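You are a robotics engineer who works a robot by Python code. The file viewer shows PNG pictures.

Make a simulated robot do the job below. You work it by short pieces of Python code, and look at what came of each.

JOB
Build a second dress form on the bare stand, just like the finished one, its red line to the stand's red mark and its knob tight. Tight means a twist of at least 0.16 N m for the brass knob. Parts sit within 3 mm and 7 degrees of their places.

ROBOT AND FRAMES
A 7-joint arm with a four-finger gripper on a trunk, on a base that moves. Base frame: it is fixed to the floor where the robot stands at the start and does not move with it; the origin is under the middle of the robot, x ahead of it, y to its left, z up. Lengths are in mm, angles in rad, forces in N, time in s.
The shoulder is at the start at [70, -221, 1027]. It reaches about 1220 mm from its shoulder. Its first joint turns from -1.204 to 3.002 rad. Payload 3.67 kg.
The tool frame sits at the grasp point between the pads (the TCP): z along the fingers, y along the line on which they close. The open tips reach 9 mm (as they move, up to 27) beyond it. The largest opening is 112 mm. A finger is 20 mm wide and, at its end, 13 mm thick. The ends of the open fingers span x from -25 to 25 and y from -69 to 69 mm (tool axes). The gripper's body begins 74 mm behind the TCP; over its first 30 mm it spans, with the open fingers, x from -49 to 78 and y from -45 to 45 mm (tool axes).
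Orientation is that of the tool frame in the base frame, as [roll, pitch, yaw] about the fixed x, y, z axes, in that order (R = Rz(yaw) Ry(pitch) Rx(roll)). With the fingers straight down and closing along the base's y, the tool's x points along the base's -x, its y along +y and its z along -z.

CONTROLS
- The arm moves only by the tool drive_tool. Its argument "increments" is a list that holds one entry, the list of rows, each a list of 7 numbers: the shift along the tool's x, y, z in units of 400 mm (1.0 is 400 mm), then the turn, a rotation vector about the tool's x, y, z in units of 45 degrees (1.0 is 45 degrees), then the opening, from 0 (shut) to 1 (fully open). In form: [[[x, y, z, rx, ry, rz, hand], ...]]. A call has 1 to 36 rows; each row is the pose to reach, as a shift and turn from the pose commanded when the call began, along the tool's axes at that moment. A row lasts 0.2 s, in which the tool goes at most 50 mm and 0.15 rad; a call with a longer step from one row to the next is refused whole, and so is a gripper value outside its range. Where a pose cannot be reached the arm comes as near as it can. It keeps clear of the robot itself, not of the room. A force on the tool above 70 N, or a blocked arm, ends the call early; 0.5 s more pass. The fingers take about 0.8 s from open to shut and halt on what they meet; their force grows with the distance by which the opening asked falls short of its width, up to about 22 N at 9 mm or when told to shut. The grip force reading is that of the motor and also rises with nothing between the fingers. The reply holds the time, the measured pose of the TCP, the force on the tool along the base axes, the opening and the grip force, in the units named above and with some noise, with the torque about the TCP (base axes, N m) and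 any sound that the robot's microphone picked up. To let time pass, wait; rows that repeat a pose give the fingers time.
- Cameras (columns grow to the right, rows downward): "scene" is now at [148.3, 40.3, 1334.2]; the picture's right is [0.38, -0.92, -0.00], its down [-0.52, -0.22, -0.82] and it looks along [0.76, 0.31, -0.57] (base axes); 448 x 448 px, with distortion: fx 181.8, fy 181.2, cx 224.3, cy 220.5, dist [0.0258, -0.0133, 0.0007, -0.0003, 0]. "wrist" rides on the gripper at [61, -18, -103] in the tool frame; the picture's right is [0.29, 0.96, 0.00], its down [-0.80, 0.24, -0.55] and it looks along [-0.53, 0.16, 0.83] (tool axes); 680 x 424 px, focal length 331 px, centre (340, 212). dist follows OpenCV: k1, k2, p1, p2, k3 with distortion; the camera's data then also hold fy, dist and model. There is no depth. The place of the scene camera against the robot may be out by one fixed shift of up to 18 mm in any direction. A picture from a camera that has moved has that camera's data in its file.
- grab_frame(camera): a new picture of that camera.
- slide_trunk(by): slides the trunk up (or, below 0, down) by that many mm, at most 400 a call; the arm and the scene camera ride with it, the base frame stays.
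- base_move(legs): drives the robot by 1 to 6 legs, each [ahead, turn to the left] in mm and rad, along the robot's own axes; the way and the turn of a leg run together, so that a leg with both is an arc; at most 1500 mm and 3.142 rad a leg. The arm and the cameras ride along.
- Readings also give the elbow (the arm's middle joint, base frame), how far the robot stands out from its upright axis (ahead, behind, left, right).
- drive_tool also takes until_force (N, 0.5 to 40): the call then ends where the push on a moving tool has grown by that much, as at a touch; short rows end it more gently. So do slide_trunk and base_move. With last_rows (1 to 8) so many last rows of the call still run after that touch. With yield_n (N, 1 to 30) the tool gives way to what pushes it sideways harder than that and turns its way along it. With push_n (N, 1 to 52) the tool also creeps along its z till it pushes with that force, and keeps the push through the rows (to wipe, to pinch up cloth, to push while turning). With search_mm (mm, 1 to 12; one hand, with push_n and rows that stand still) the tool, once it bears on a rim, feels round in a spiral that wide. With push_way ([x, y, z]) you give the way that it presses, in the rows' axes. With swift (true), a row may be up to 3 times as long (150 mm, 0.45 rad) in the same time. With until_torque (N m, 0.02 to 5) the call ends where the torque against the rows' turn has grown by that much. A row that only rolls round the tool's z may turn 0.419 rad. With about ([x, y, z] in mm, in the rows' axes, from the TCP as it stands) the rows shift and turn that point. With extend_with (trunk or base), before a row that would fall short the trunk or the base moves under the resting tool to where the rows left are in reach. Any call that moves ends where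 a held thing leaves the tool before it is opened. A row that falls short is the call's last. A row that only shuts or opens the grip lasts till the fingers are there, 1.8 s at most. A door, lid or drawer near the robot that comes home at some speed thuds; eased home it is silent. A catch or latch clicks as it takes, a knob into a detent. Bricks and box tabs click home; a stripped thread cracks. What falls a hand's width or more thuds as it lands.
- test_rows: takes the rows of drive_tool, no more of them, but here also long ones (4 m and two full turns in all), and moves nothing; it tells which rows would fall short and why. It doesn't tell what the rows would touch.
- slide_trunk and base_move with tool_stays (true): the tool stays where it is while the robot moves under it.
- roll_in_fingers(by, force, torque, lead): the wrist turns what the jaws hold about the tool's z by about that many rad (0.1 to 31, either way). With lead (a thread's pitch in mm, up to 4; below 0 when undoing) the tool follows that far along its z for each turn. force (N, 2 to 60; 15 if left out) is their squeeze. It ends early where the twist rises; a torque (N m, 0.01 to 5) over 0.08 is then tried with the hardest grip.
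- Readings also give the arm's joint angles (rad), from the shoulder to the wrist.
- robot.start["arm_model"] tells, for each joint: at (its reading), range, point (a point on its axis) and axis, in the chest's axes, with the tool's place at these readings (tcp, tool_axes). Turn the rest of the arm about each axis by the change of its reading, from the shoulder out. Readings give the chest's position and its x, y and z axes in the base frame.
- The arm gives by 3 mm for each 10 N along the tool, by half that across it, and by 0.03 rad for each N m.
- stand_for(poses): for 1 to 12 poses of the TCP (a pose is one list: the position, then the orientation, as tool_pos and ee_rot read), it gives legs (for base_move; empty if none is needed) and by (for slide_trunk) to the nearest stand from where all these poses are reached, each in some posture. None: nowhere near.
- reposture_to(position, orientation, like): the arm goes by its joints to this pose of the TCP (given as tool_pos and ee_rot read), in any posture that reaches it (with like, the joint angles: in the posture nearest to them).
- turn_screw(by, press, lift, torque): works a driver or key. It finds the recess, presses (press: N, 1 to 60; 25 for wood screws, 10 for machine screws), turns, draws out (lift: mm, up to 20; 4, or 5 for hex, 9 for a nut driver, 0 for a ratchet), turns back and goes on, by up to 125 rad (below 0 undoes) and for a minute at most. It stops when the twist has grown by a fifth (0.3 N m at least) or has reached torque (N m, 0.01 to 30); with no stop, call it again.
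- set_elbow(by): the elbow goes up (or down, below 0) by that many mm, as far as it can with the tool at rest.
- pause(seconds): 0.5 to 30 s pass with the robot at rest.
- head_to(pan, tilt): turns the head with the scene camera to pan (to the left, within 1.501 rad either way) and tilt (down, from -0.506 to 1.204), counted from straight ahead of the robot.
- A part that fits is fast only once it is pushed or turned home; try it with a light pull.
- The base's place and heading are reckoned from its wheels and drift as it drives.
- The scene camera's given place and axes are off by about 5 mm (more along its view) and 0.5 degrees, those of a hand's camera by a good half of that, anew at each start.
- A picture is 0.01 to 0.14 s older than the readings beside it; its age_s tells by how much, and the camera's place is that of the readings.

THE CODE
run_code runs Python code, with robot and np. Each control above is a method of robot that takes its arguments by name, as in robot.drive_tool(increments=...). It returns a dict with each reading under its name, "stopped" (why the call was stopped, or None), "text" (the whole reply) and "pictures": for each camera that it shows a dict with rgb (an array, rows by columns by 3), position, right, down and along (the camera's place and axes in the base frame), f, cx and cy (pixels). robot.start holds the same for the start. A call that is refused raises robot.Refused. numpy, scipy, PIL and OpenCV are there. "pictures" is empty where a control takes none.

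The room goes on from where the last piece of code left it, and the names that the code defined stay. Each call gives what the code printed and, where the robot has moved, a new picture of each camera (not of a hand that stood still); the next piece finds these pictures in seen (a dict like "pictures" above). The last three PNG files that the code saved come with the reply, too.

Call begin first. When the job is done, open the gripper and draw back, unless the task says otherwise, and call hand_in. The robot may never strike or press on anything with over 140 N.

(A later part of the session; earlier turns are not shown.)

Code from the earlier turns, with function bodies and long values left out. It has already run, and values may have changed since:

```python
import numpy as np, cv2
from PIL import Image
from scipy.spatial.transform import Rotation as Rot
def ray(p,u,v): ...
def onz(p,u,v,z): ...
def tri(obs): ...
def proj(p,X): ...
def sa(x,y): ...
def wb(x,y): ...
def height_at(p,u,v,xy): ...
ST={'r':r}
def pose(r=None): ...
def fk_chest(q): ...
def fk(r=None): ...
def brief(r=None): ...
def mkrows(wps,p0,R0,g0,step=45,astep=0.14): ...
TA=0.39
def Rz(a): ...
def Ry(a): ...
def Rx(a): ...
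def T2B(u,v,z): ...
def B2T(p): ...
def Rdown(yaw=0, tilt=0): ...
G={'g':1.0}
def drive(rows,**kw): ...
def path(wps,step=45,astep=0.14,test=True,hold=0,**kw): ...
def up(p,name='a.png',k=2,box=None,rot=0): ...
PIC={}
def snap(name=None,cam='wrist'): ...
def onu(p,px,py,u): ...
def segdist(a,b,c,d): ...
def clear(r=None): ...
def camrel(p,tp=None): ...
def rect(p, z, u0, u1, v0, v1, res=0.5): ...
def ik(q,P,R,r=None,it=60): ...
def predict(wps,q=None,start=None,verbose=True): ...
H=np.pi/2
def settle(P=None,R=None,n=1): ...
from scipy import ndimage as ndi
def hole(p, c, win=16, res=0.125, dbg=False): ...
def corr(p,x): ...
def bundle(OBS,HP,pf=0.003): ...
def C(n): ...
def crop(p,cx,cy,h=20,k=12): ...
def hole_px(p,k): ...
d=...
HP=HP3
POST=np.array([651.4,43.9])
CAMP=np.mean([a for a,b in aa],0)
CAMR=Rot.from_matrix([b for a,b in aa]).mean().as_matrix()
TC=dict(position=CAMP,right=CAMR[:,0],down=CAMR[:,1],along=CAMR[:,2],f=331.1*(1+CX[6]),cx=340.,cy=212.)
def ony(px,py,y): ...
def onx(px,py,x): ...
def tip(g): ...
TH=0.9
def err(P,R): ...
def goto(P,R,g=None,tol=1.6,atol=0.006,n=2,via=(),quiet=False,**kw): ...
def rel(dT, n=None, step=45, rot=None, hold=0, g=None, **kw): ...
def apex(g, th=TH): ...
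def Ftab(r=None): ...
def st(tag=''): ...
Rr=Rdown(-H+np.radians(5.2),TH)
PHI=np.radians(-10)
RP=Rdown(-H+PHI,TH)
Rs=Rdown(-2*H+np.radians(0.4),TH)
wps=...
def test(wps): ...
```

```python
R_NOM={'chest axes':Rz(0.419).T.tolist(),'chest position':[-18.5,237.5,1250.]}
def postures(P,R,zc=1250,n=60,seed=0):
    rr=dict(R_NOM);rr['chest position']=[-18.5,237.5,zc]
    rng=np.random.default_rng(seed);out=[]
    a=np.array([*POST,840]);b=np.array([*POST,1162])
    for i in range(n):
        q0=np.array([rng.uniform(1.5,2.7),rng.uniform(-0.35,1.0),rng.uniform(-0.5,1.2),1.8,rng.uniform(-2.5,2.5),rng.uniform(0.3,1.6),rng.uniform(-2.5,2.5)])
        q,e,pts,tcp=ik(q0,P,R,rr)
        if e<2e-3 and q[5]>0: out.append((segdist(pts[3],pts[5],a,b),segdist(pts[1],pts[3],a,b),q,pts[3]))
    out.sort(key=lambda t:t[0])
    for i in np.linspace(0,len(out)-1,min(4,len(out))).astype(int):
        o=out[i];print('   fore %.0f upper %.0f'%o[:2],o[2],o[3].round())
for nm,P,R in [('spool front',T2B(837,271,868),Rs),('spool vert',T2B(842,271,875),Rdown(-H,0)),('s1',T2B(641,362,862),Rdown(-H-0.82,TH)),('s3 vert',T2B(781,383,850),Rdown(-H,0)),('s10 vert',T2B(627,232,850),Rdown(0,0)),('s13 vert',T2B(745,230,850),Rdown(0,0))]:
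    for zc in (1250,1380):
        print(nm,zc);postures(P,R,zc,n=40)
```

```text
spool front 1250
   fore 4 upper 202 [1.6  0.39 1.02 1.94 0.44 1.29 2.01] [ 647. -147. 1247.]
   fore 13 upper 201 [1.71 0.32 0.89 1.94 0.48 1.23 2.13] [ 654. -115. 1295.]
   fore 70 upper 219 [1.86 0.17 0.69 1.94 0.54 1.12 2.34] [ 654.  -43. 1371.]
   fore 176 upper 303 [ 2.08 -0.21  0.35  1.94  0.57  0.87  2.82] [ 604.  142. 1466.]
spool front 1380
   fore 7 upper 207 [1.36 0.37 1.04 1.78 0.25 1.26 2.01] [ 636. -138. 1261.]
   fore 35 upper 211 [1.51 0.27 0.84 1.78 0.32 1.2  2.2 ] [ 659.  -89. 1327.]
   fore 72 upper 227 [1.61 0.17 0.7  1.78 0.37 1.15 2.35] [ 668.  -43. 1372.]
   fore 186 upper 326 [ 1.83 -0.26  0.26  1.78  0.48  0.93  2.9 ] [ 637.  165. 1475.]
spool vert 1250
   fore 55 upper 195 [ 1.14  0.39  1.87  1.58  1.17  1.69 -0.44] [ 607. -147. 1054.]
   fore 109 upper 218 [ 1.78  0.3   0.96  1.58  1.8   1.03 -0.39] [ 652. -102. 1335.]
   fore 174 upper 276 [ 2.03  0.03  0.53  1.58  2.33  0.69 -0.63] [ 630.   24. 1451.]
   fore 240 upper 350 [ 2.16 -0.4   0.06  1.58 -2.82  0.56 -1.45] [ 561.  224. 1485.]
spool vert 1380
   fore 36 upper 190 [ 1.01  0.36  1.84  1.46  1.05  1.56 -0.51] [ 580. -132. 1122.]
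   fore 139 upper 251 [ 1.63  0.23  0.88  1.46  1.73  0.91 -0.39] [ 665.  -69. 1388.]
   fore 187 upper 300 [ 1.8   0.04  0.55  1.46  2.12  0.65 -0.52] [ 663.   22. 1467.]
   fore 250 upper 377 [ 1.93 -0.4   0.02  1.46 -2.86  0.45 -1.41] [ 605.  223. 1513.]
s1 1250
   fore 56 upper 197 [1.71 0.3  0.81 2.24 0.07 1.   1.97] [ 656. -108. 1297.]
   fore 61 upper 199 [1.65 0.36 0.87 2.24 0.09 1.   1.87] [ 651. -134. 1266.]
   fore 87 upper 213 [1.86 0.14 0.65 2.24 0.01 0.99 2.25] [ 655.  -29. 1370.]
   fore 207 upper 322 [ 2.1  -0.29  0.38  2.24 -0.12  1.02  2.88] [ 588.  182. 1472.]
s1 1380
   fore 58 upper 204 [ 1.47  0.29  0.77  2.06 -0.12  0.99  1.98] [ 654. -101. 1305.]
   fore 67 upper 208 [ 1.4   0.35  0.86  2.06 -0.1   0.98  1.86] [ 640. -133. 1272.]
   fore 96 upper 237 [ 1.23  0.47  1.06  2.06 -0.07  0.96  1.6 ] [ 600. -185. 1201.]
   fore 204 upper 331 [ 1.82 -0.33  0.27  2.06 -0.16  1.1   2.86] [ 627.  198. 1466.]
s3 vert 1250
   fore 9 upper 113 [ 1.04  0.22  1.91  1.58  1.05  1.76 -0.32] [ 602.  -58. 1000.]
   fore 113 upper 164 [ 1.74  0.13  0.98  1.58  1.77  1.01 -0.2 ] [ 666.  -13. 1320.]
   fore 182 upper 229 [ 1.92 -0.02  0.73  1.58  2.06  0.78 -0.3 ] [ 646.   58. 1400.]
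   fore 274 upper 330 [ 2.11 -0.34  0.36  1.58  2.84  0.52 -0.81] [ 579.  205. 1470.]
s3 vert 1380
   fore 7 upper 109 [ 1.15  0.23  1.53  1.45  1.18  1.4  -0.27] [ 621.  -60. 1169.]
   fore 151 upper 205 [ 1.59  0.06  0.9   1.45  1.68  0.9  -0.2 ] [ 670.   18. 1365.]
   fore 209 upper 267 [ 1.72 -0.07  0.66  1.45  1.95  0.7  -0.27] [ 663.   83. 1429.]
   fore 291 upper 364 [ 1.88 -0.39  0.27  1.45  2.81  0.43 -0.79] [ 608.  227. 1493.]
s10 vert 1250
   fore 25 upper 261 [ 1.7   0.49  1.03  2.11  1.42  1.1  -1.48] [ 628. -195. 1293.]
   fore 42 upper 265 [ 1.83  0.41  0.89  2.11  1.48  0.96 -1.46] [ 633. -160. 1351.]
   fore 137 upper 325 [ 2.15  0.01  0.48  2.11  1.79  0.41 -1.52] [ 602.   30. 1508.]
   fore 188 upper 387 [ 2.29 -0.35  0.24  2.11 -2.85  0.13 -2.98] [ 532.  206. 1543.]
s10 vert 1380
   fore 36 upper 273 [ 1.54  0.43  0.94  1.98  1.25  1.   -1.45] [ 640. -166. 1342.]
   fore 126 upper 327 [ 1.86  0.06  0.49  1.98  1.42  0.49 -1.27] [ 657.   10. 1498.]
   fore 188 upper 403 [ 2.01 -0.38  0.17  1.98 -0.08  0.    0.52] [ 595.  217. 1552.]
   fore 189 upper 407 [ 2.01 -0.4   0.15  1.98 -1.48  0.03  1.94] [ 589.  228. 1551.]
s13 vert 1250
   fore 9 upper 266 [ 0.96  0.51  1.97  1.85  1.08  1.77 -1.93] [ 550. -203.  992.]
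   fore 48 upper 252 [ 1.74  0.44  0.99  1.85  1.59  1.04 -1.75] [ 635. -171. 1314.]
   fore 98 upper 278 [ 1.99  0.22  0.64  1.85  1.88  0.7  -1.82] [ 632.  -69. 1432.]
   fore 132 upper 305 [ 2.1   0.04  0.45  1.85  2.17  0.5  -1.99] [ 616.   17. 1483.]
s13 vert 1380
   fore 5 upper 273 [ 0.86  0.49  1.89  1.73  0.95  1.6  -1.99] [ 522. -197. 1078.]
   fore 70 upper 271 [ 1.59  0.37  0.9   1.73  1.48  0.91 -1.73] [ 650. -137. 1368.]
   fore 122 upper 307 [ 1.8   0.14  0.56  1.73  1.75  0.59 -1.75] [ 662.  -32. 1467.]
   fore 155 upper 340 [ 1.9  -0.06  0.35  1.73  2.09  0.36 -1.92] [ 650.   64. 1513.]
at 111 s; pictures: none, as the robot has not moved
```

```python
PA=np.array([*POST,840]);PB=np.array([*POST,1162])
def fore_now():
    pts,tcp,Rt=fk();pts=[B2T(x) for x in pts]
    return min(segdist(pts[3],pts[5],PA,PB),segdist(pts[1],pts[3],PA,PB)-15)
def fore_pred(P,R):
    pa,Ra=pose();q=np.array(ST['r']['joint angles']);rv=Rot.from_matrix(Ra.T@R).as_rotvec()
    n=max(1,int(np.linalg.norm(P-pa)/30),int(np.linalg.norm(rv)/0.15));w=1e9
    for k in range(1,n+1):
        q,e,pts,tcp=ik(q,pa+(P-pa)*k/n,Ra@Rot.from_rotvec(rv*k/n).as_matrix())
        w=min(w,segdist(pts[3],pts[5],PA,PB),segdist(pts[1],pts[3],PA,PB)-15)
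    return w
def guarded(P,R,g=None,want=175,hard=125,seg=90):
    p0,R0=pose();rv=Rot.from_matrix(R0.T@R).as_rotvec()
    n=max(1,int(np.ceil(np.linalg.norm(P-p0)/seg)),int(np.ceil(np.linalg.norm(rv)/0.6)))
    for k in range(1,n+1):
        Pk=p0+(P-p0)*k/n;Rk=R0@Rot.from_rotvec(rv*k/n).as_matrix()
        f=fore_pred(Pk,Rk)
        if f<want:
            ST['r']=robot.set_elbow(by=70);f=fore_pred(Pk,Rk)
        if f<hard: print('ABORT: predicted clearance',f);brief();clear();raise RuntimeError('clearance')
        r=path([(Pk,Rk,G['g'] if g is None else g/112)])
        if r['stopped']: brief();raise RuntimeError(r['stopped'])
    print('  guarded ->',B2T(pose()[0]).round(1),'fore %.0f'%fore_now(),ST['r']['joint angles'])
goto(T2B(580,-150,1290),Rdown(-1.0,0.3),n=0)
ST['r']=robot.slide_trunk(by=70);brief()
RV=Rdown(-0.3,0)
goto(T2B(660,260,1320),RV,n=0);brief();clear()
ST['r']=robot.set_elbow(by=100);brief();clear()
guarded(T2B(780,270,1130),RV,g=70)
guarded(T2B(842,271,960),RV)
goto(T2B(842,271,960),RV);settle();p=snap('sp1');clear()
h=hole(C(p),HP['spool']);print(h)
```

```text
goto [ 580. -150. 1290.] err [-0.5 18.5  4.4] [-4. -3. -5.]
t 115.1 pos [586.8, 95.4, 1363.5] rot [-3.141, -0.298, 2.525] F [0.1, -1.1, 0.2] M [0.02, -0.03, 0.01] open 60.2 ff 0.1 
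  q [2.628, 1.326, 0.944, 2.098, 2.269, 1.74, -1.302] elbow [425.0, -352.7, 1444.7] chest [-18.3, 236.1, 1323.1] stopped None
  goto [ 660.  260. 1320.] err [-2.9 -4.7 -1.1] [-1. -3.  4.]
t 118.5 pos [510.7, 485.9, 1318.9] rot [-3.141, 0.003, -3.048] F [0.9, -0.3, -0.4] M [0.03, -0.02, 0.0] open 60.2 ff 0.0 
  q [2.332, 0.478, 1.157, 1.995, 2.182, 1.316, -1.524] elbow [548.5, 20.0, 1642.1] chest [-18.4, 237.0, 1323.3] stopped None
   ["joints allow a turn about the tool's z of: [5.061, -1.571]"]
  T: tcp [ 657.08  255.25 1318.9 ] elbow [ 511.18 -192.18 1641.62] wrist [ 655.89  255.84 1541.04] post dist upper 468 fore 410 hand 259
t 119.8 pos [509.0, 487.0, 1318.4] rot [-3.139, 0.003, -3.048] F [-0.1, 0.6, 0.8] M [-0.02, -0.01, -0.02] open 60.2 ff 0.0 
  q [2.602, 0.314, 0.833, 1.993, 2.456, 1.082, -1.759] elbow [447.0, 56.4, 1742.6] chest [-20.7, 238.3, 1322.3] stopped None
  T: tcp [ 655.93  256.91 1318.4 ] elbow [ 430.96 -117.35 1741.67] wrist [ 654.77  258.46 1540.62] post dist upper 508 fore 428 hand 261
  guarded -> [ 780.5  268.4 1127.9] fore 304 [2.279, 0.18, 0.691, 1.789, 2.311, 0.878, -1.806]
  guarded -> [840.8 269.9 959.6] fore 220 [2.011, 0.098, 0.609, 1.588, 2.211, 0.759, -1.836]
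  goto [842. 271. 960.] err [ 0.5  0.2 -0.2] [1. 2. 6.]
  T: tcp [842.46 271.17 959.9 ] elbow [ 633.72   -7.41 1514.83] wrist [ 842.7   270.69 1182.06] post dist upper 330 fore 214 hand 297
{'c': array([842.7 , 270.05, 878.45]), 'ang': np.float64(-1.5571086548313382), 'L': np.float64(18.249279241790266), 'W': np.float64(8.425667948510593), 'rms': 0.08002427907508172}
at 127 s; pictures: scene, wrist
```

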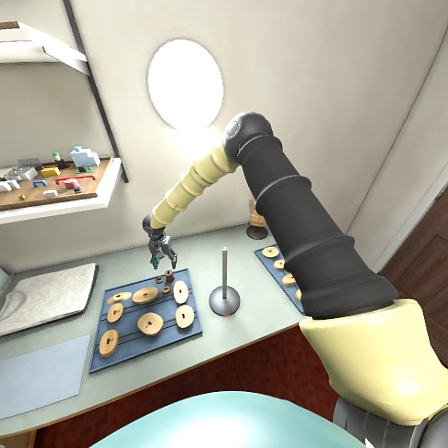

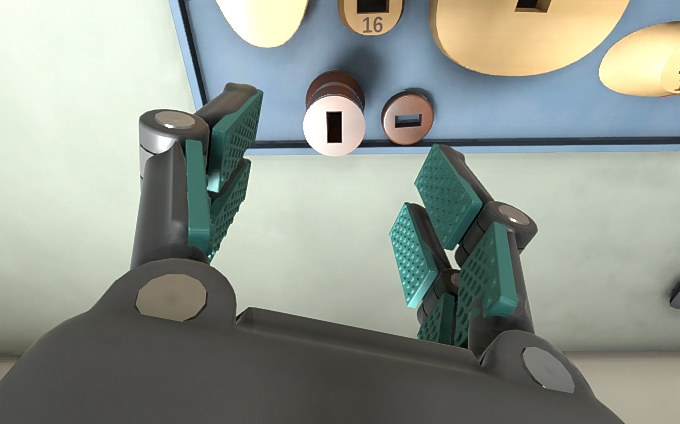

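```python
def grip(g,n=4):
    G['g']=g/112;return drive([[0,0,0,0,0,0,G['g']]]*n)
def grip_slow(g0,g1,n=6):
    G['g']=g1/112
    return drive([[0,0,0,0,0,0,float(g/112)] for g in np.linspace(g0,g1,n+1)[1:]]+[[0,0,0,0,0,0,G['g']]]*2)
guarded(T2B(842.5,270.2,915),RV,g=56);goto(T2B(842.5,270.2,915),RV)
rel((0,0,-43),n=6,until_force=4,hold=1);st();clear()
grip_slow(56,24);st()
p=snap('sp2');up(p,'a.png',1)
rel((0,0,60),n=6);settle();st()
```

```text
guarded -> [844.3 271.1 916.3] fore 200 [1.953, 0.065, 0.576, 1.557, 2.194, 0.71, -1.815]
  goto [842.5 270.2 915. ] err [-1.5 -0.9  0. ] [-5. -1. -4.]
  goto [842.5 270.2 915. ] err [-1.8  2.1 -0.5] [6. 0. 4.]
  goto [842.5 270.2 915. ] err [ 1.4 -0.9  0.2] [7. 2. 4.]
 t 132.4 T [843.8 267.9 872.1] F [-0.4 -1.  -0.6] M [-0.02 -0.    0.02] open 56.3 ff 0.0 | stop: None []
  T: tcp [843.82 267.91 872.1 ] elbow [ 652.8    14.15 1455.28] wrist [ 842.92  267.43 1092.72] post dist upper 277 fore 172 hand 294
 t 134.4 T [843.7 268.1 872.4] F [ 0.1 -0.1  0.5] M [ 0.01  0.03 -0.01] open 38.2 ff 21.2 | stop: None []
 t 136.6 T [843.3 269.  930.4] F [-0.1 -0.2 -0.3] M [0.01 0.01 0.03] open 38.2 ff 21.5 | stop: None []
at 137 s; pictures: scene, wrist, a.png
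```

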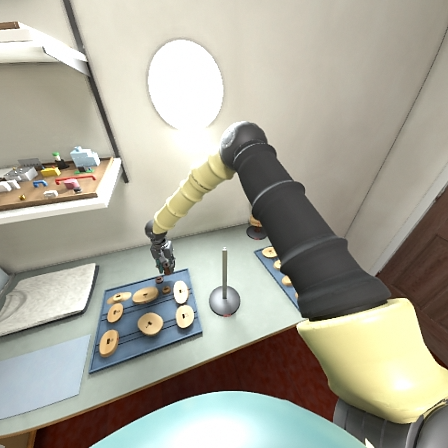

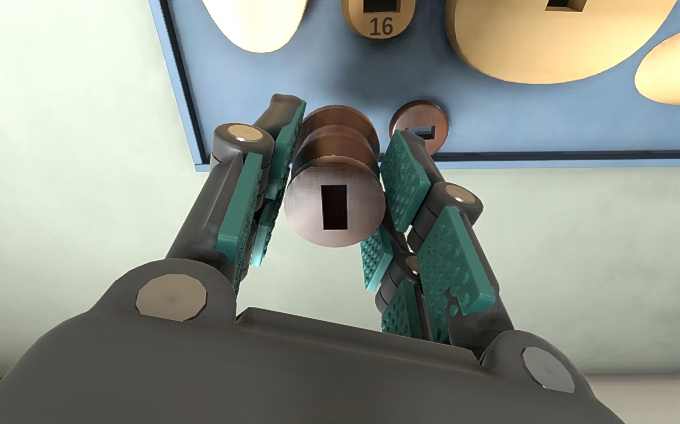

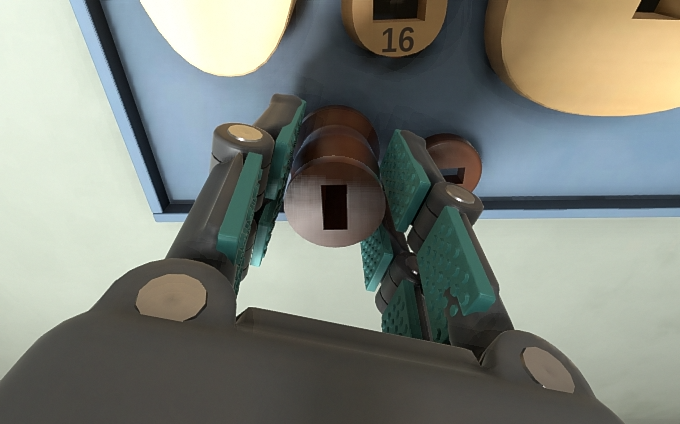

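```python
def goto(P,R,g=None,tol=1.8,atol=0.009,n=2,via=(),quiet=True,gain=0.7,**kw):
    gg=G['g'] if g is None else g/112
    r=path([(w[0],w[1],w[2]/112 if len(w)>2 else gg) for w in via]+[(P,R,gg)],hold=1,**kw)
    for i in range(n+1):
        if r['stopped']: print('STOPPED',r['stopped']);brief();raise RuntimeError(r['stopped'])
        e,a=err(P,R)
        if (np.linalg.norm(e)<tol and np.linalg.norm(a)<atol) or i==n: break
        k=1.0 if np.linalg.norm(e)>5 else gain
        r=rel(-k*e,rot=-k*a,hold=1,n=max(1,int(np.linalg.norm(e)/20)+1))
    if not quiet or np.linalg.norm(e)>3: print('  goto',B2T(P).round(1),'err',e.round(1),(a*1000).round())
    return e,a
STG=np.array([570.,-125.])
guarded(T2B(740,270,1290),RV,seg=200)
RV2=Rdown(-0.3+np.radians(-10-90.6),0)
goto(T2B(560,-125,1290),Rdown(-1.2,0),n=0);clear()
goto(T2B(*STG,900),RV2,via=[(T2B(560,-135,1100),RV2)]);brief();clear()
rel((0,0,-20),n=3,hold=1);st()
rel((0,0,-18),n=20,until_force=2.5);st()
```

```text
guarded -> [ 740.9  270.6 1291.2] fore 420 [2.475, 0.258, 0.81, 1.817, 2.424, 1.094, -1.829]
  goto [ 560. -125. 1290.] err [-4.3 -1.4 -2.3] [-0. -2. -3.]
  T: tcp [ 555.65 -126.45 1287.7 ] elbow [ 227.06 -478.71 1492.65] wrist [ 554.81 -126.52 1509.93] post dist upper 526 fore 392 hand 229
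t 147.5 pos [574.2, 101.4, 900.7] rot [3.141, 0.002, 1.476] F [-0.3, 0.7, -0.2] M [0.0, -0.04, -0.01] open 38.2 ff 21.1 
  q [2.107, 1.171, 0.44, 2.288, 1.285, 0.969, 0.035] elbow [516.1, -286.1, 1404.1] chest [-17.4, 236.1, 1320.4] stopped None
   ["joints allow a turn about the tool's z of: [2.967, -6.283]"]
  T: tcp [ 569.63 -124.52  900.7 ] elbow [ 367.18 -461.13 1402.33] wrist [ 569.39 -125.65 1122.47] post dist upper 503 fore 188 hand 188
 t 148.5 T [ 569.8 -124.9  879.8] F [ 0.5  0.4 -0.3] M [0.03 0.01 0.04] open 38.2 ff 21.1 | stop: None []
 t 152.6 T [ 569.7 -125.1  866.2] F [0.2 0.8 1.6] M [-0.01 -0.05 -0.04] open 38.2 ff 21.3 | stop: stopped in row 18: the force on the tool changed by as much as was asked; the commanded pose now lies on the row's line, as far along as the tool got []
at 153 s; pictures: scene, wrist
```

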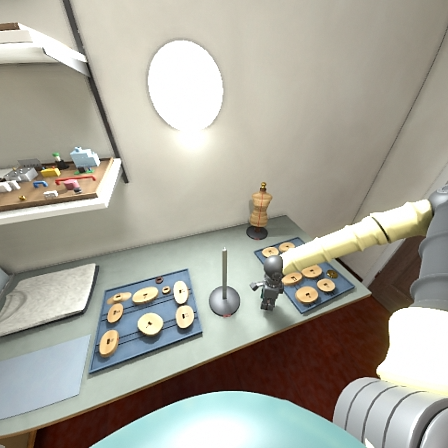

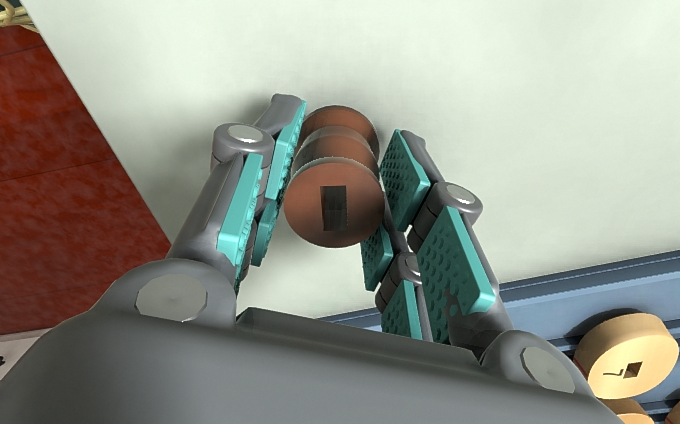

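```python
ZT=820.
grip_slow(36,66,4);st()
rel((0,0,70),n=4)
goto(T2B(568,-140,945),RP,g=66,quiet=False);settle();p=snap('sp3');clear();brief()
h=hole(C(p),np.array([570,-125,872.5]),dbg=True);Image.fromarray(h.pop('img')).save('a.png');print(h,np.degrees(h['ang']))
```

```text
t 154.1 T [ 569.5 -125.2  866.2] F [-0.   0.1  0.1] M [-0.01 -0.03  0.  ] open 66.1 ff 0.0 | stop: None []
  goto [ 568. -140.  945.] err [-0.4 -1.1  0.4] [-4. -2.  1.]
  T: tcp [ 567.54 -141.17  945.4 ] elbow [ 121.78 -505.81 1228.13] wrist [ 537.4  -310.51 1083.71] post dist upper 526 fore 372 hand 203
t 158.5 pos [578.6, 85.2, 945.4] rot [3.137, -0.894, 1.791] F [-0.1, 0.0, 0.8] M [0.02, 0.02, 0.02] open 66.1 ff 0.0 
  q [2.377, 1.782, 0.344, 2.117, 2.117, 0.867, -1.351] elbow [303.0, -418.4, 1228.7] chest [-18.6, 236.2, 1322.3] stopped None
   ['mean force: [-0.17, -0.26, -0.11]']
{'c': array([ 571.15, -123.28,  872.5 ]), 'ang': np.float64(-0.15686213808000837), 'L': np.float64(18.770295732472707), 'W': np.float64(8.855158617606461), 'rms': 0.1335805138560566} -8.987538477382834
at 158 s; pictures: scene, wrist, a.png
```

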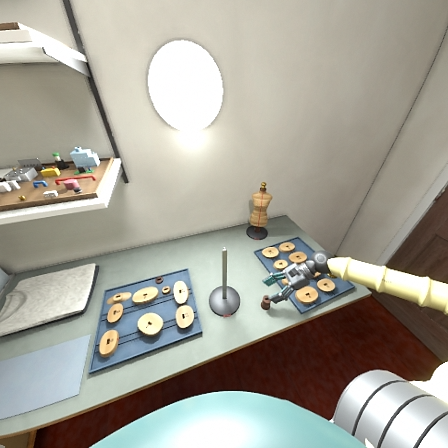

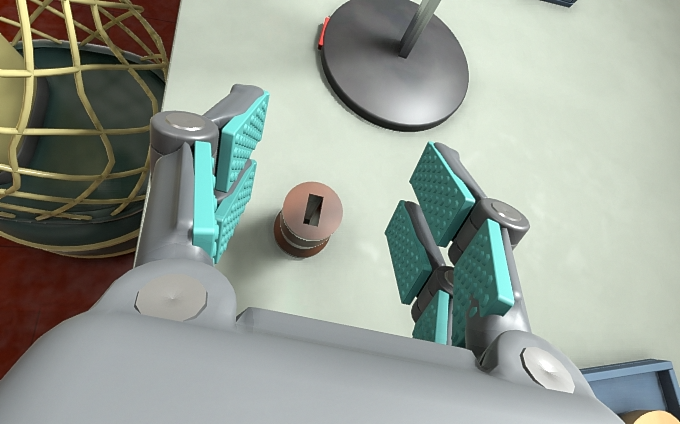

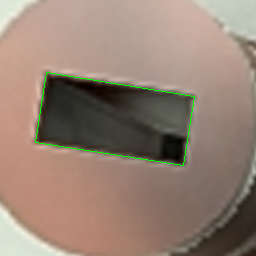

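```python
def fwd(phi): return np.array([-np.sin(phi),np.cos(phi),0.])   # tool's level forward way for slice angle phi
c=np.array([571.15,-123.3,0]);tgt=c-7*fwd(PHI)+[0,0,865]
goto(T2B(*(tgt+[0,0,45])),RP,g=62);settle();p=snap('sp4')
h2=hole(C(p),np.array([571,-123,872.5]));print(h2)
X,e=tri([(C('sp3'),*proj(C('sp3'),T2B(*h['c']))[0]),(C('sp4'),*proj(C('sp4'),T2B(*h2['c']))[0])]);print(B2T(X),e)
d=tgt-B2T(pose()[0]);rel(d,n=7,until_force=4,hold=1);st()
grip_slow(62,22);st()
rel((0,0,40),n=5);settle();st();p=snap('sp5')
```

```text
None
Traceback (most recent call last):
  File "code40", line 6, in <module>
    X,e=tri([(C('sp3'),*proj(C('sp3'),T2B(*h['c']))[0]),(C('sp4'),*proj(C('sp4'),T2B(*h2['c']))[0])]);print(B2T(X),e)
                                                                                      ~~^^^^^
TypeError: 'NoneType' object is not subscriptable
at 161 s; pictures: scene, wrist
```

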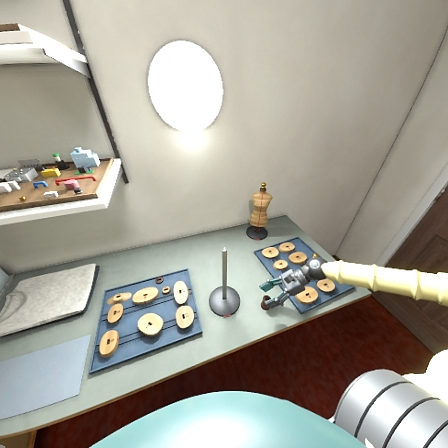

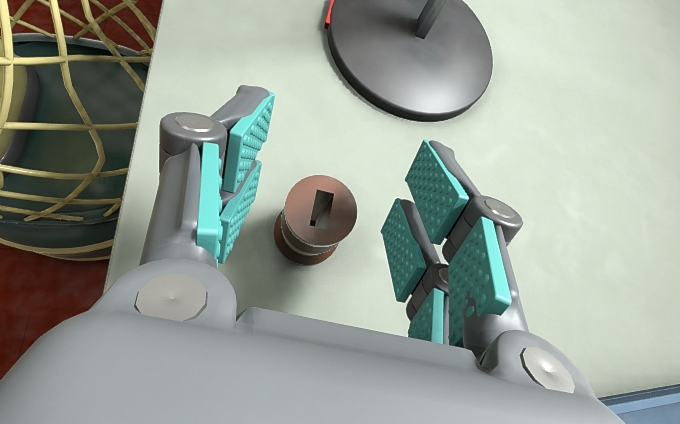

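```python
def sample(p,X):
    px=proj(p,X.reshape(-1,3)@Rz(TA).T).astype(np.float32)
    n=px.shape[0];m=int(np.ceil(n/1000));pad=np.zeros((m*1000,2),np.float32);pad[:n]=px;pad=pad.reshape(m,1000,2)
    return cv2.remap(p['rgb'].astype(np.float32),pad[...,0],pad[...,1],cv2.INTER_CUBIC).reshape(-1,3)[:n].reshape(*X.shape[:-1],3)
def hole2(p,c,ang,srch=5,asr=0.2,L=18.3,W=8.3,dbg=False):
    res=0.25;win=srch+14
    im=rect(p,c[2],c[0]-win,c[0]+win,c[1]-win,c[1]+win,res).astype(np.float32)
    g=np.log(im[...,0]+25)
    yy,xx=np.mgrid[-50:51,-50:51];du=-yy*res;dv=-xx*res;best=None
    for a in ang+np.arange(-asr,asr+1e-6,0.04):
        s_=-du*np.sin(a)+dv*np.cos(a);t_=du*np.cos(a)+dv*np.sin(a)
        d=np.maximum(abs(s_)-L/2,abs(t_)-W/2)
        k=((d>0.2)&(d<1.4)).astype(np.float32);k2=((d<-0.2)&(d>-1.4)).astype(np.float32)
        sc=cv2.matchTemplate(g,k/k.sum()-k2/k2.sum(),cv2.TM_CCORR)
        iy,ix=np.unravel_index(sc.argmax(),sc.shape)
        if best is None or sc.max()>best[0]:best=(sc.max(),c[0]+win-(iy+50)*res,c[1]+win-(ix+50)*res,a)
    score,cu,cv_,a=best;l,w=L,W
    offs=np.arange(-1.6,1.61,0.05)
    for it in range(3):
        e1=np.array([-np.sin(a),np.cos(a),0]);e2=np.array([np.cos(a),np.sin(a),0]);c0=np.array([cu,cv_,c[2]])
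        def edge(nrm,half,tan,ts):
            X=c0+nrm*(half+offs)[None,:,None]+tan*ts[:,None,None]
            pr=sample(p,X).mean(0);gr=np.linalg.norm(np.gradient(ndi.gaussian_filter1d(pr,3,axis=0),axis=0),axis=1)*np.exp(-offs**2/2/1.2**2)
            i=gr.argmax();m=(gr>0.6*gr[i])&(abs(offs-offs[i])<0.7);return half+np.sum(offs[m]*(gr[m]-0.6*gr[i]))/np.sum(gr[m]-0.6*gr[i])
        t1=np.linspace(1,l/2-1,12);tw=np.linspace(-w/2+1,w/2-1,12)
        a1,a2,b1,b2=edge(e2,w/2,e1,t1),edge(e2,w/2,e1,-t1),edge(-e2,w/2,e1,t1),edge(-e2,w/2,e1,-t1)
        f1,f2=edge(e1,l/2,e2,tw),edge(-e1,l/2,e2,tw)
        c0=c0+e2*((a1+a2-b1-b2)/4)+e1*(f1-f2)/2;cu,cv_=c0[:2]
        a-=((a1-a2)-(b1-b2))/2/(2*t1.mean());w=(a1+a2+b1+b2)/2;l=f1+f2
    out=dict(c=c0,ang=a,L=l,W=w,score=float(score))
    if dbg:
        d=rect(p,c[2],cu-20,cu+20,cv_-20,cv_+20,0.125).copy()
        cs=[e1*l/2*i+e2*w/2*j for i,j in[(1,1),(1,-1),(-1,-1),(-1,1)]]
        cv2.polylines(d,[np.array([[(20-q[1])/0.125,(20-q[0])/0.125] for q in cs]).round().astype(np.int32)],True,(0,255,0),1)
        Image.fromarray(d).save(dbg)
    return out
def hs(h): return 'c %s ang %.1f L %.2f W %.2f sc %.2f'%(h['c'].round(2),np.degrees(h['ang']),h['L'],h['W'],h['score'])
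for n in ['sp3','sp4']: print(hs(hole2(C(n),np.array([571,-123,872.5]),PHI,dbg='a.png')))
for n,k,a in [('sp1','spool',-H),('l3','16',0),('l5','1',-0.82),('R2','2',0.09),('R3','2',0.09),('R2','plate',0.09),('R3','plate',0.09),('t0','2',0.09),('t1','2',0.09),('t1','12',0.09)]:
    print(n,k,hs(hole2(C(n),HP[k],a)))
```

```text
c [ 571.2  -123.22  872.5 ] ang -8.3 L 18.68 W 8.75 sc 0.96
c [ 571.95 -123.2   872.5 ] ang -8.0 L 18.53 W 8.84 sc 0.67
sp1 spool c [842.74 270.06 878.45] ang -89.4 L 18.21 W 8.46 sc 1.77
l3 16 c [782.27 292.64 838.37] ang 2.3 L 18.31 W 8.48 sc 1.09
l5 1 c [641.18 362.47 845.16] ang -46.9 L 18.66 W 8.34 sc 0.93
R2 2 c [ 651.33 -432.27  845.85] ang 5.2 L 18.34 W 8.54 sc 1.01
R3 2 c [ 651.38 -431.73  845.85] ang 5.3 L 18.51 W 8.50 sc 1.14
R2 plate c [ 610.59 -532.63  831.67] ang 4.9 L 18.59 W 8.63 sc 0.74
R3 plate c [ 610.74 -532.03  831.67] ang 5.0 L 18.48 W 8.74 sc 0.81
t0 2 c [ 651.95 -432.5   845.85] ang 5.2 L 18.35 W 8.49 sc 1.14
t1 2 c [ 651.85 -432.17  845.85] ang 5.3 L 18.27 W 8.43 sc 1.14
t1 12 c [ 754.43 -421.29  844.63] ang 5.4 L 18.45 W 8.71 sc 0.98
at 161 s; pictures: a.png
```

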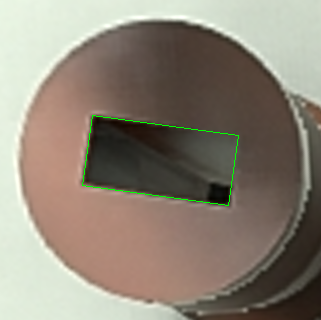

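```python
c=np.array([571.6,-123.2,0]);tgt=c-7*fwd(PHI)+[0,0,865]
d=tgt-B2T(pose()[0]);print(d);rel(d,n=7,until_force=4,hold=1);st()
grip_slow(62,22);st()
rel((0,0,40),n=5);settle();st();p=snap('sp5')
def inhand(p):
    # picture with the camera placed by the tool frame: TCP at origin, table axes kept
    q=dict(p);P,R=p['tool'];q['position']=R@CAMP;Rc=R@CAMR;q['right'],q['down'],q['along']=Rc.T;q['f']=TC['f'];return q
hh=hole2(inhand(p),np.array([1.2,7,7.5]),PHI,dbg='a.png');print(hs(hh))
```

```text
[  0.28  -0.41 -45.8 ]
 t 163.7 T [ 569.4 -130.4  865.3] F [-0.7  0.3  0.2] M [-0.02  0.02  0.01] open 62.1 ff 0.1 | stop: None []
 t 166.1 T [ 569.4 -131.4  866. ] F [-0.2  0.2  0.7] M [ 0.03 -0.    0.  ] open 40.2 ff 21.2 | stop: None []
 t 168.0 T [ 569.6 -131.   906.1] F [-0.1  0.2 -0.4] M [-0.02 -0.   -0.01] open 40.2 ff 20.9 | stop: None []
c [1.01 8.53 7.5 ] ang -8.4 L 18.28 W 8.59 sc 1.47
at 168 s; pictures: scene, wrist, a.png
```

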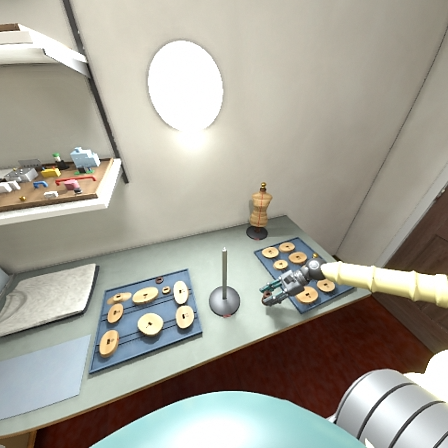

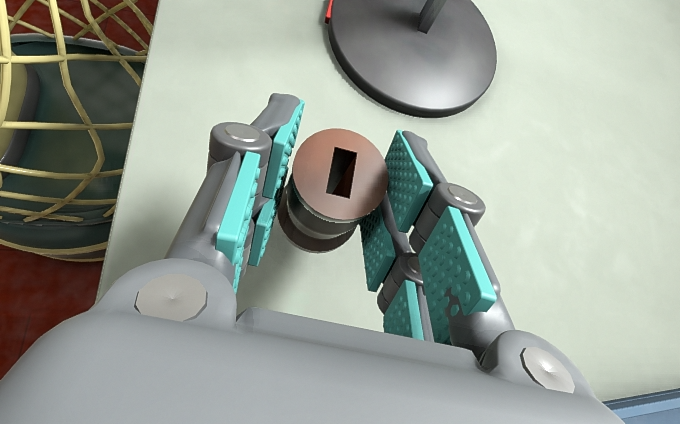

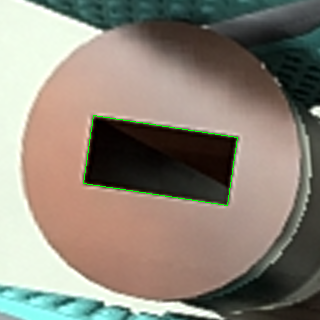

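```python
ZS=1159.6
def withtool(p):
    q=dict(p);P,R=p['tool'];q['position']=P+R@CAMP;Rc=R@CAMR;q['right'],q['down'],q['along']=Rc.T;q['f']=TC['f'];return q
def fused(p):
    # mean of the two independent pose readings
    P,R=p['tool'];c=C(p);Rc=np.stack([c['right'],c['down'],c['along']],1)
    R2=Rot.from_matrix([R,R,Rc@CAMR.T]).mean().as_matrix()
    P2=(P+c['position']-R2@CAMP)/2
    q=dict(p);q['tool']=(P2,R2);return withtool(q)
def gridview(p,z,c,win=20,res=0.1,marks=()):
    d=rect(p,z,c[0]-win,c[0]+win,c[1]-win,c[1]+win,res).copy();n=d.shape[0]
    for k in range(-int(win//5),int(win//5)+1):
        x=int(n/2+k*5/res)
        cv2.line(d,(x,0),(x,8),(255,0,0),1);cv2.line(d,(0,x),(8,x),(255,0,0),1)
    cv2.circle(d,(n//2,n//2),int(3/res),(255,0,255),1)
    return d
off=np.array([1.0,8.5,0])
P1=np.array([*POST,1213.])-off-38*fwd(PHI)
goto(T2B(*P1),RP,via=[(T2B(590,-110,1213),RP)],quiet=False);settle();p=snap('sp6');clear()
Image.fromarray(np.hstack([gridview(C(p),ZS,POST),gridview(withtool(p),ZS,POST),gridview(fused(p),1148.4,POST)])).save('a.png')
print(hs(hole2(inhand(p),np.array([1.2,7,7.5]),PHI)))
```

```text
goto [ 643.8   -2.  1213. ] err [ 1.  -1.2 -0.4] [-3.  3.  1.]
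  T: tcp [ 645.6    -4.16 1211.9 ] elbow [ 260.54 -498.67 1386.93] wrist [ 614.56 -174.39 1351.11] post dist upper 522 fore 286 hand 65
c [1.07 8.62 7.5 ] ang -8.5 L 18.27 W 8.62 sc 1.31
at 171 s; pictures: scene, wrist, a.png
```

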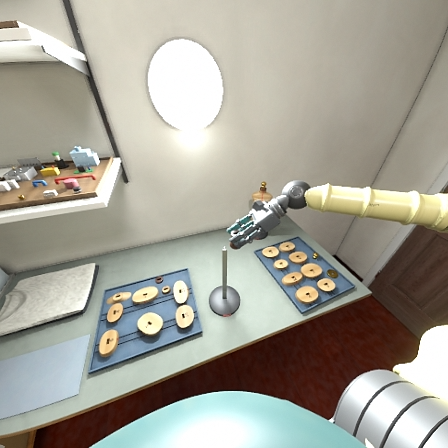

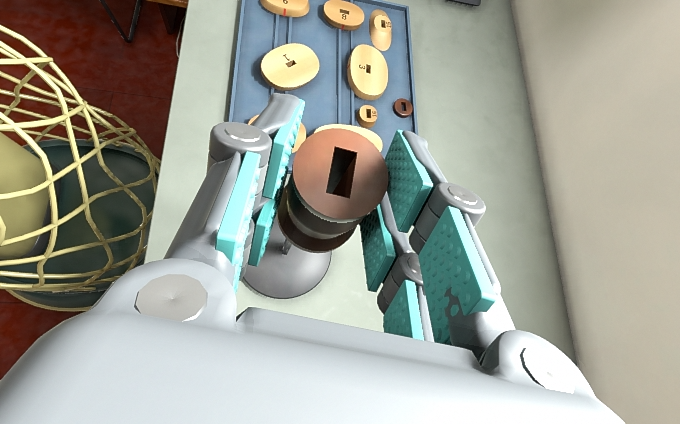

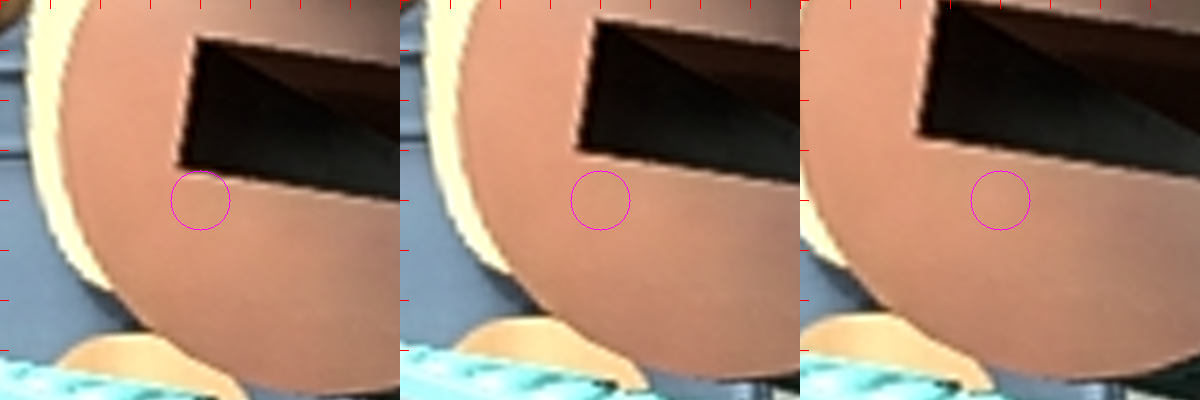

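```python
rel((0,0,6));ims=[]
for i,d in enumerate([66,3,-2]):
    rel(d*fwd(PHI),step=25,hold=1);settle();p=snap('sp7_%d'%i);st()
    ims.append(gridview(fused(p),ZS,POST,win=15,res=0.075))
Image.fromarray(np.hstack(ims)).save('a.png')
```

```text
t 174.3 T [ 656.2   64.  1217.5] F [-0.2 -0.2 -0.5] M [-0.03 -0.01 -0.02] open 40.2 ff 20.3 | stop: None []
 t 175.4 T [ 657.6   66.1 1218. ] F [-0.2 -0.3 -0.4] M [-0.01 -0.01 -0.02] open 40.2 ff 20.8 | stop: None []
 t 176.4 T [ 657.4   65.  1216.8] F [ 0.2 -0.3 -0.5] M [ 0.   -0.02  0.  ] open 40.2 ff 20.6 | stop: None []
at 176 s; pictures: scene, wrist, a.png
```

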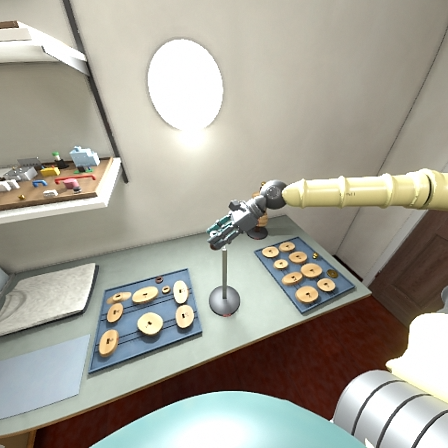

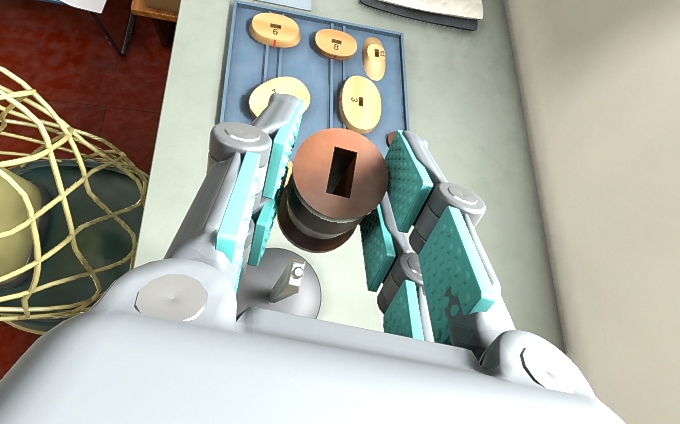

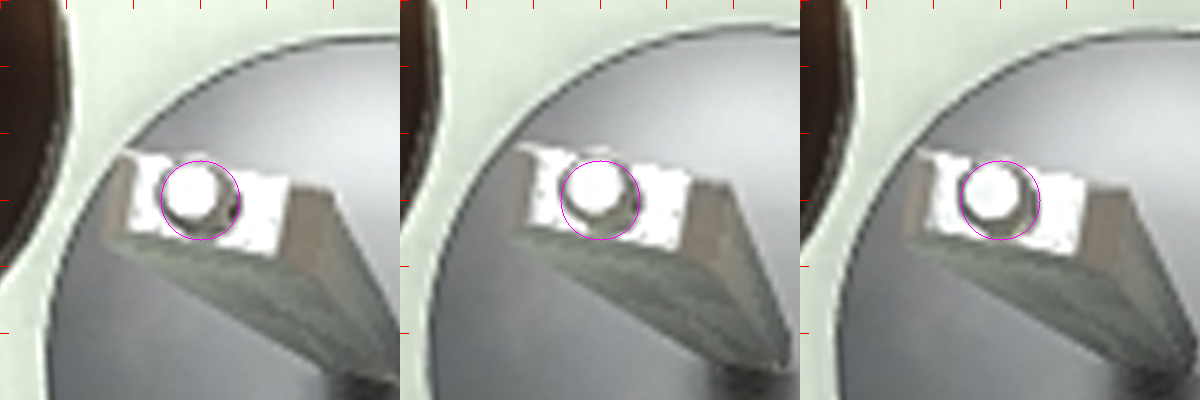

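```python
POST=np.array([652.1,44.55]);PHI=np.radians(-10.2);RP=Rdown(-H+PHI,TH)
def measure(ang0,zoff,offguess,srch=5,dbg=False):
    settle();p=snap();f=fused(p);P,R=f['tool']
    h=hole2(inhand(f),np.array([offguess[0],offguess[1],zoff]),ang0,srch=srch,dbg=dbg)
    return p,B2T(P),h
def align(zoff,offguess,ztcp,tol=0.6,n=4):
    est=None
    for i in range(n+1):
        p,P,h=measure(PHI,zoff,offguess)
        e=np.r_[P[:2]+h['c'][:2]-POST,P[2]-ztcp];ea=h['ang']-PHI
        R=p['tool'][1];tl=Rz(-TA)@Rot.from_matrix(R@G['Rlev'].T).as_rotvec()
        print('  align e',e.round(2),'ang %.1f'%np.degrees(ea),'tilt',(tl[:2]*1000).round(),hs(h))
        ef=e[:2]@fwd(PHI)[:2];el=e[:2]@fwd(PHI-H)[:2]
        if (abs(el)<tol and abs(ef)<1.5*tol and abs(ea)<0.02 and abs(e[2])<2) or i==n: return p,P,h
        k=1 if np.linalg.norm(e)>3 else 0.8
        rel(-k*e,rot=(-0.7*tl[0],-0.7*tl[1],-ea),step=20,hold=1)
G['Rlev']=PIC['sp5']['tool'][1]
rel(np.r_[POST-[1.05,8.6]-B2T(pose()[0])[:2],0],step=20,hold=1)
p,P,h=align(7.5,(1,8.6),ZS+46+4)
rel((0,0,-30),n=30,until_force=2.0);st();settle();st()
```

```text
align e [-0.02 -0.99  7.02] ang 1.6 tilt [-2. -1.] c [1.08 8.63 7.5 ] ang -8.6 L 18.28 W 8.63 sc 1.27
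  align e [0.05 0.99 1.6 ] ang 0.1 tilt [-0. -1.] c [1.31 8.59 7.5 ] ang -10.1 L 18.30 W 8.63 sc 1.26
  align e [-0.25  0.61 -0.85] ang 0.1 tilt [-0. -1.] c [1.31 8.59 7.5 ] ang -10.1 L 18.29 W 8.63 sc 1.27
 t 184.1 T [ 649.6   36.5 1192. ] F [-0.7 -0.  -1. ] M [0.01 0.11 0.07] open 40.2 ff 20.8 | stop: stopped in row 20: the force on the tool changed by as much as was asked; the commanded pose now lies on the row's line, as far along as the tool got []
 t 184.6 T [ 649.6   36.5 1192. ] F [-1.1 -0.  -0.3] M [0.   0.05 0.02] open 40.2 ff 20.1 | stop: None []
at 185 s; pictures: scene, wrist
```

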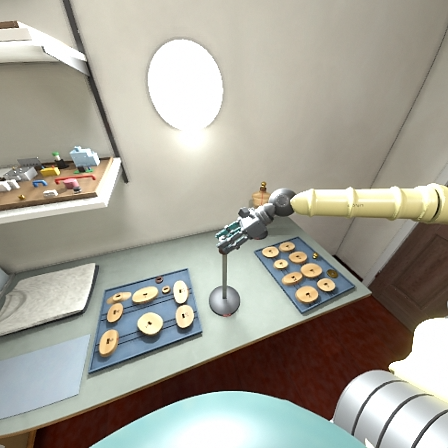

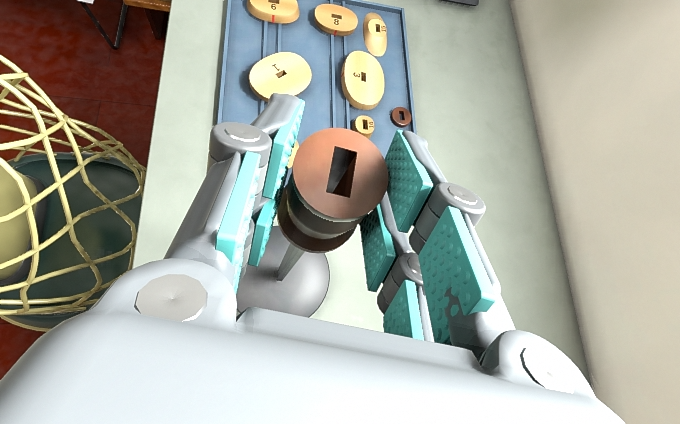

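```python
def overlay(q,curves,box,k=5,name='a.png'):
    im=np.array(Image.fromarray(q['rgb']).crop(box).resize(((box[2]-box[0])*k,(box[3]-box[1])*k),Image.BICUBIC))
    for X,col in curves:
        px=(proj(q,np.array(X)@Rz(TA).T)-box[:2]+0.5)*k-0.5
        cv2.polylines(im,[px.round().astype(np.int32)],False,col,1,cv2.LINE_AA)
    if name: Image.fromarray(im).save(name)
    return im
def circ(c,r):
    t=np.linspace(0,2*np.pi,80);return np.array(c)+np.stack([r*np.cos(t),r*np.sin(t),0*t],1)
def postlines(z0=830,z1=1141,L=17,W=7):
    e1=fwd(PHI);e2=fwd(PHI-H)
    return [(np.array([np.r_[POST,z]+e1*L/2*i+e2*W/2*j for z in np.linspace(z0,z1,5)]),(255,0,255)) for i in(-1,1) for j in (-1,1)]
p,P,h=measure(PHI,7.5,(1.3,8.6));print(P,hs(h));f=fused(p)
c0=P+h['c']
overlay(f,[(circ(c0,17.3),(0,255,0)),(circ(c0-[0,0,53.5],19.5),(255,255,0)),(circ(c0-[0,0,47.5],19.5),(255,255,0)),(circ([*POST,832],70),(0,255,255))]+postlines(),(220,110,420,330))
```

```text
[ 649.97   35.69 1191.33] c [1.34 8.77 7.5 ] ang -10.0 L 18.26 W 8.65 sc 1.12
at 185 s; pictures: scene, wrist, a.png
```

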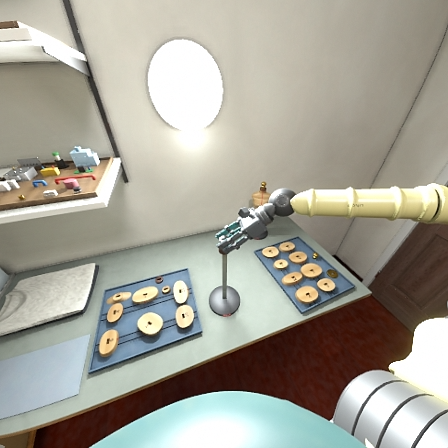

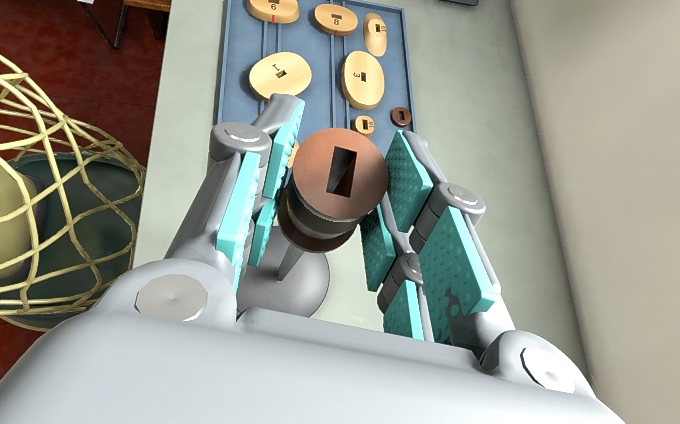

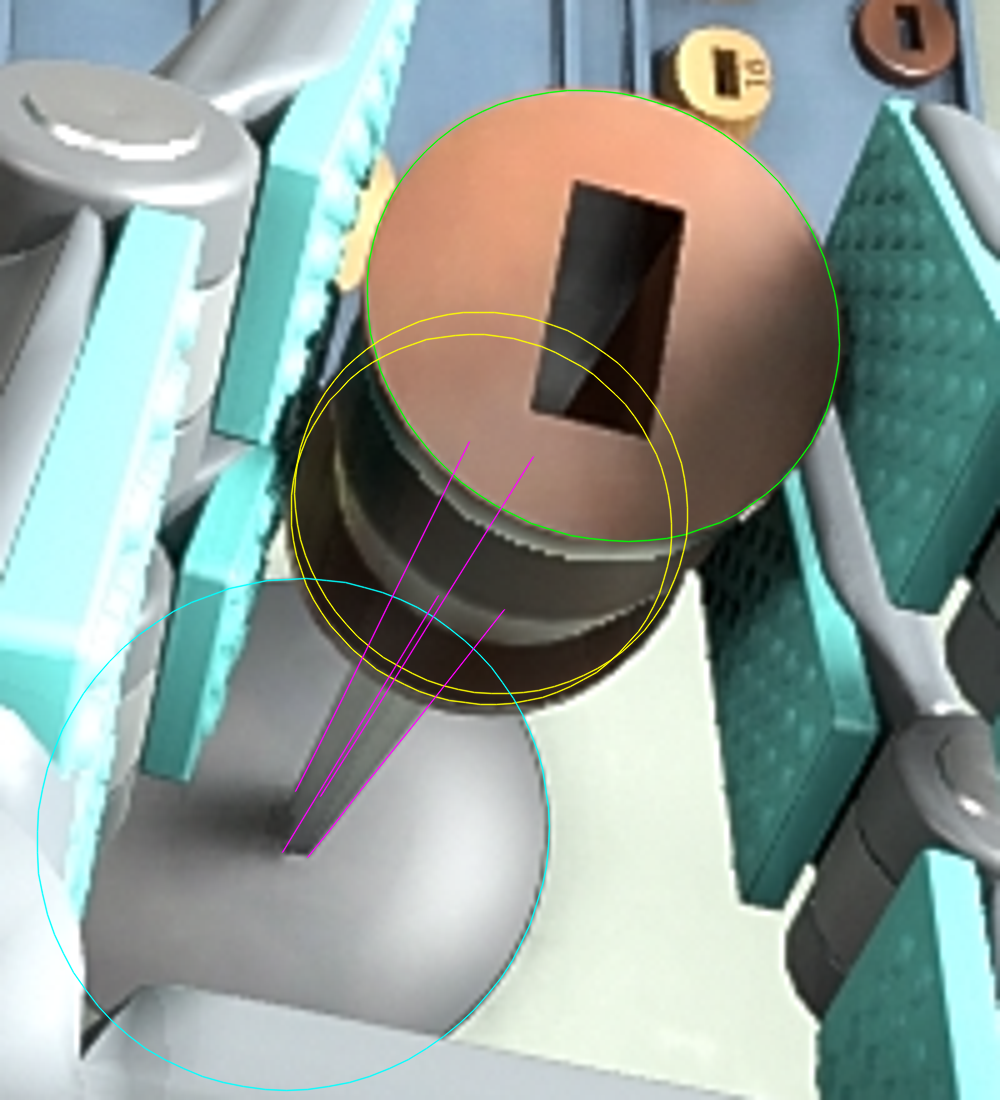

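```python
try:
    rel((0,0,-30),n=15,until_force=6,yield_n=1.5);st()
except robot.Refused as e: print('refused',e)
p,P,h=measure(PHI,7.5,(1.3,8.6));st();print(P,hs(h),ST['r']['ee_rot'])
```

```text
t 188.5 T [ 649.2   34.3 1163.4] F [-1.8 -0.8  1. ] M [0.02 0.09 0.04] open 40.2 ff 20.5 | stop: None []
 t 189.0 T [ 649.2   34.3 1163.4] F [-1.7 -0.4  0.5] M [0.01 0.08 0.01] open 40.2 ff 20.8 | stop: None []
[ 649.38   34.52 1162.8 ] c [1.43 9.26 7.5 ] ang -10.0 L 18.22 W 8.63 sc 1.01 [-3.136, -0.9, 1.755]
at 189 s; pictures: scene, wrist
```

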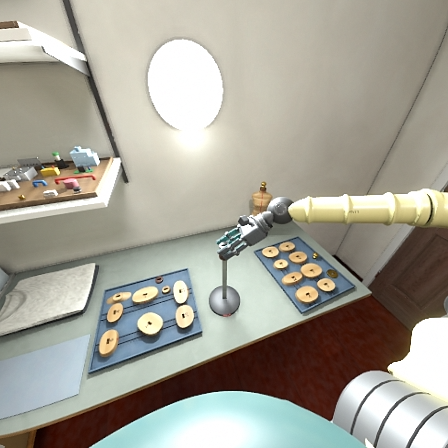

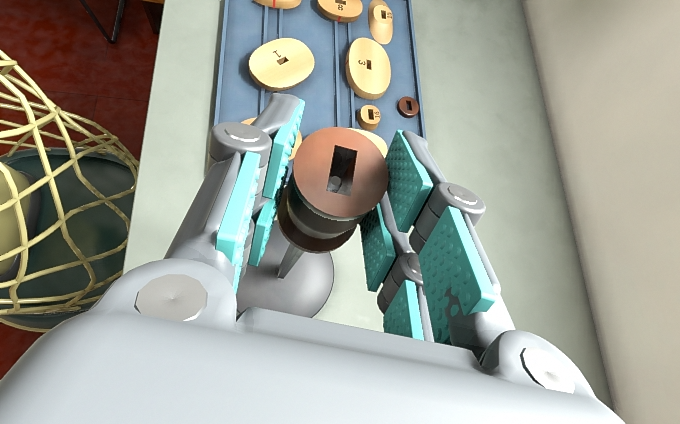

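```python
f=fused(p);Image.fromarray(np.hstack([gridview(f,ZS,POST,win=15,res=0.075),gridview(f,832,POST,win=80,res=0.4)])).save('a.png')
rel((-1.0,0,0),hold=2);settle();st()
```

```text
t 190.2 T [ 648.8   34.4 1163. ] F [ 0.  -1.  -0.1] M [-0.05  0.01 -0.02] open 40.2 ff 20.6 | stop: None []
at 190 s; pictures: scene, wrist, a.png
```

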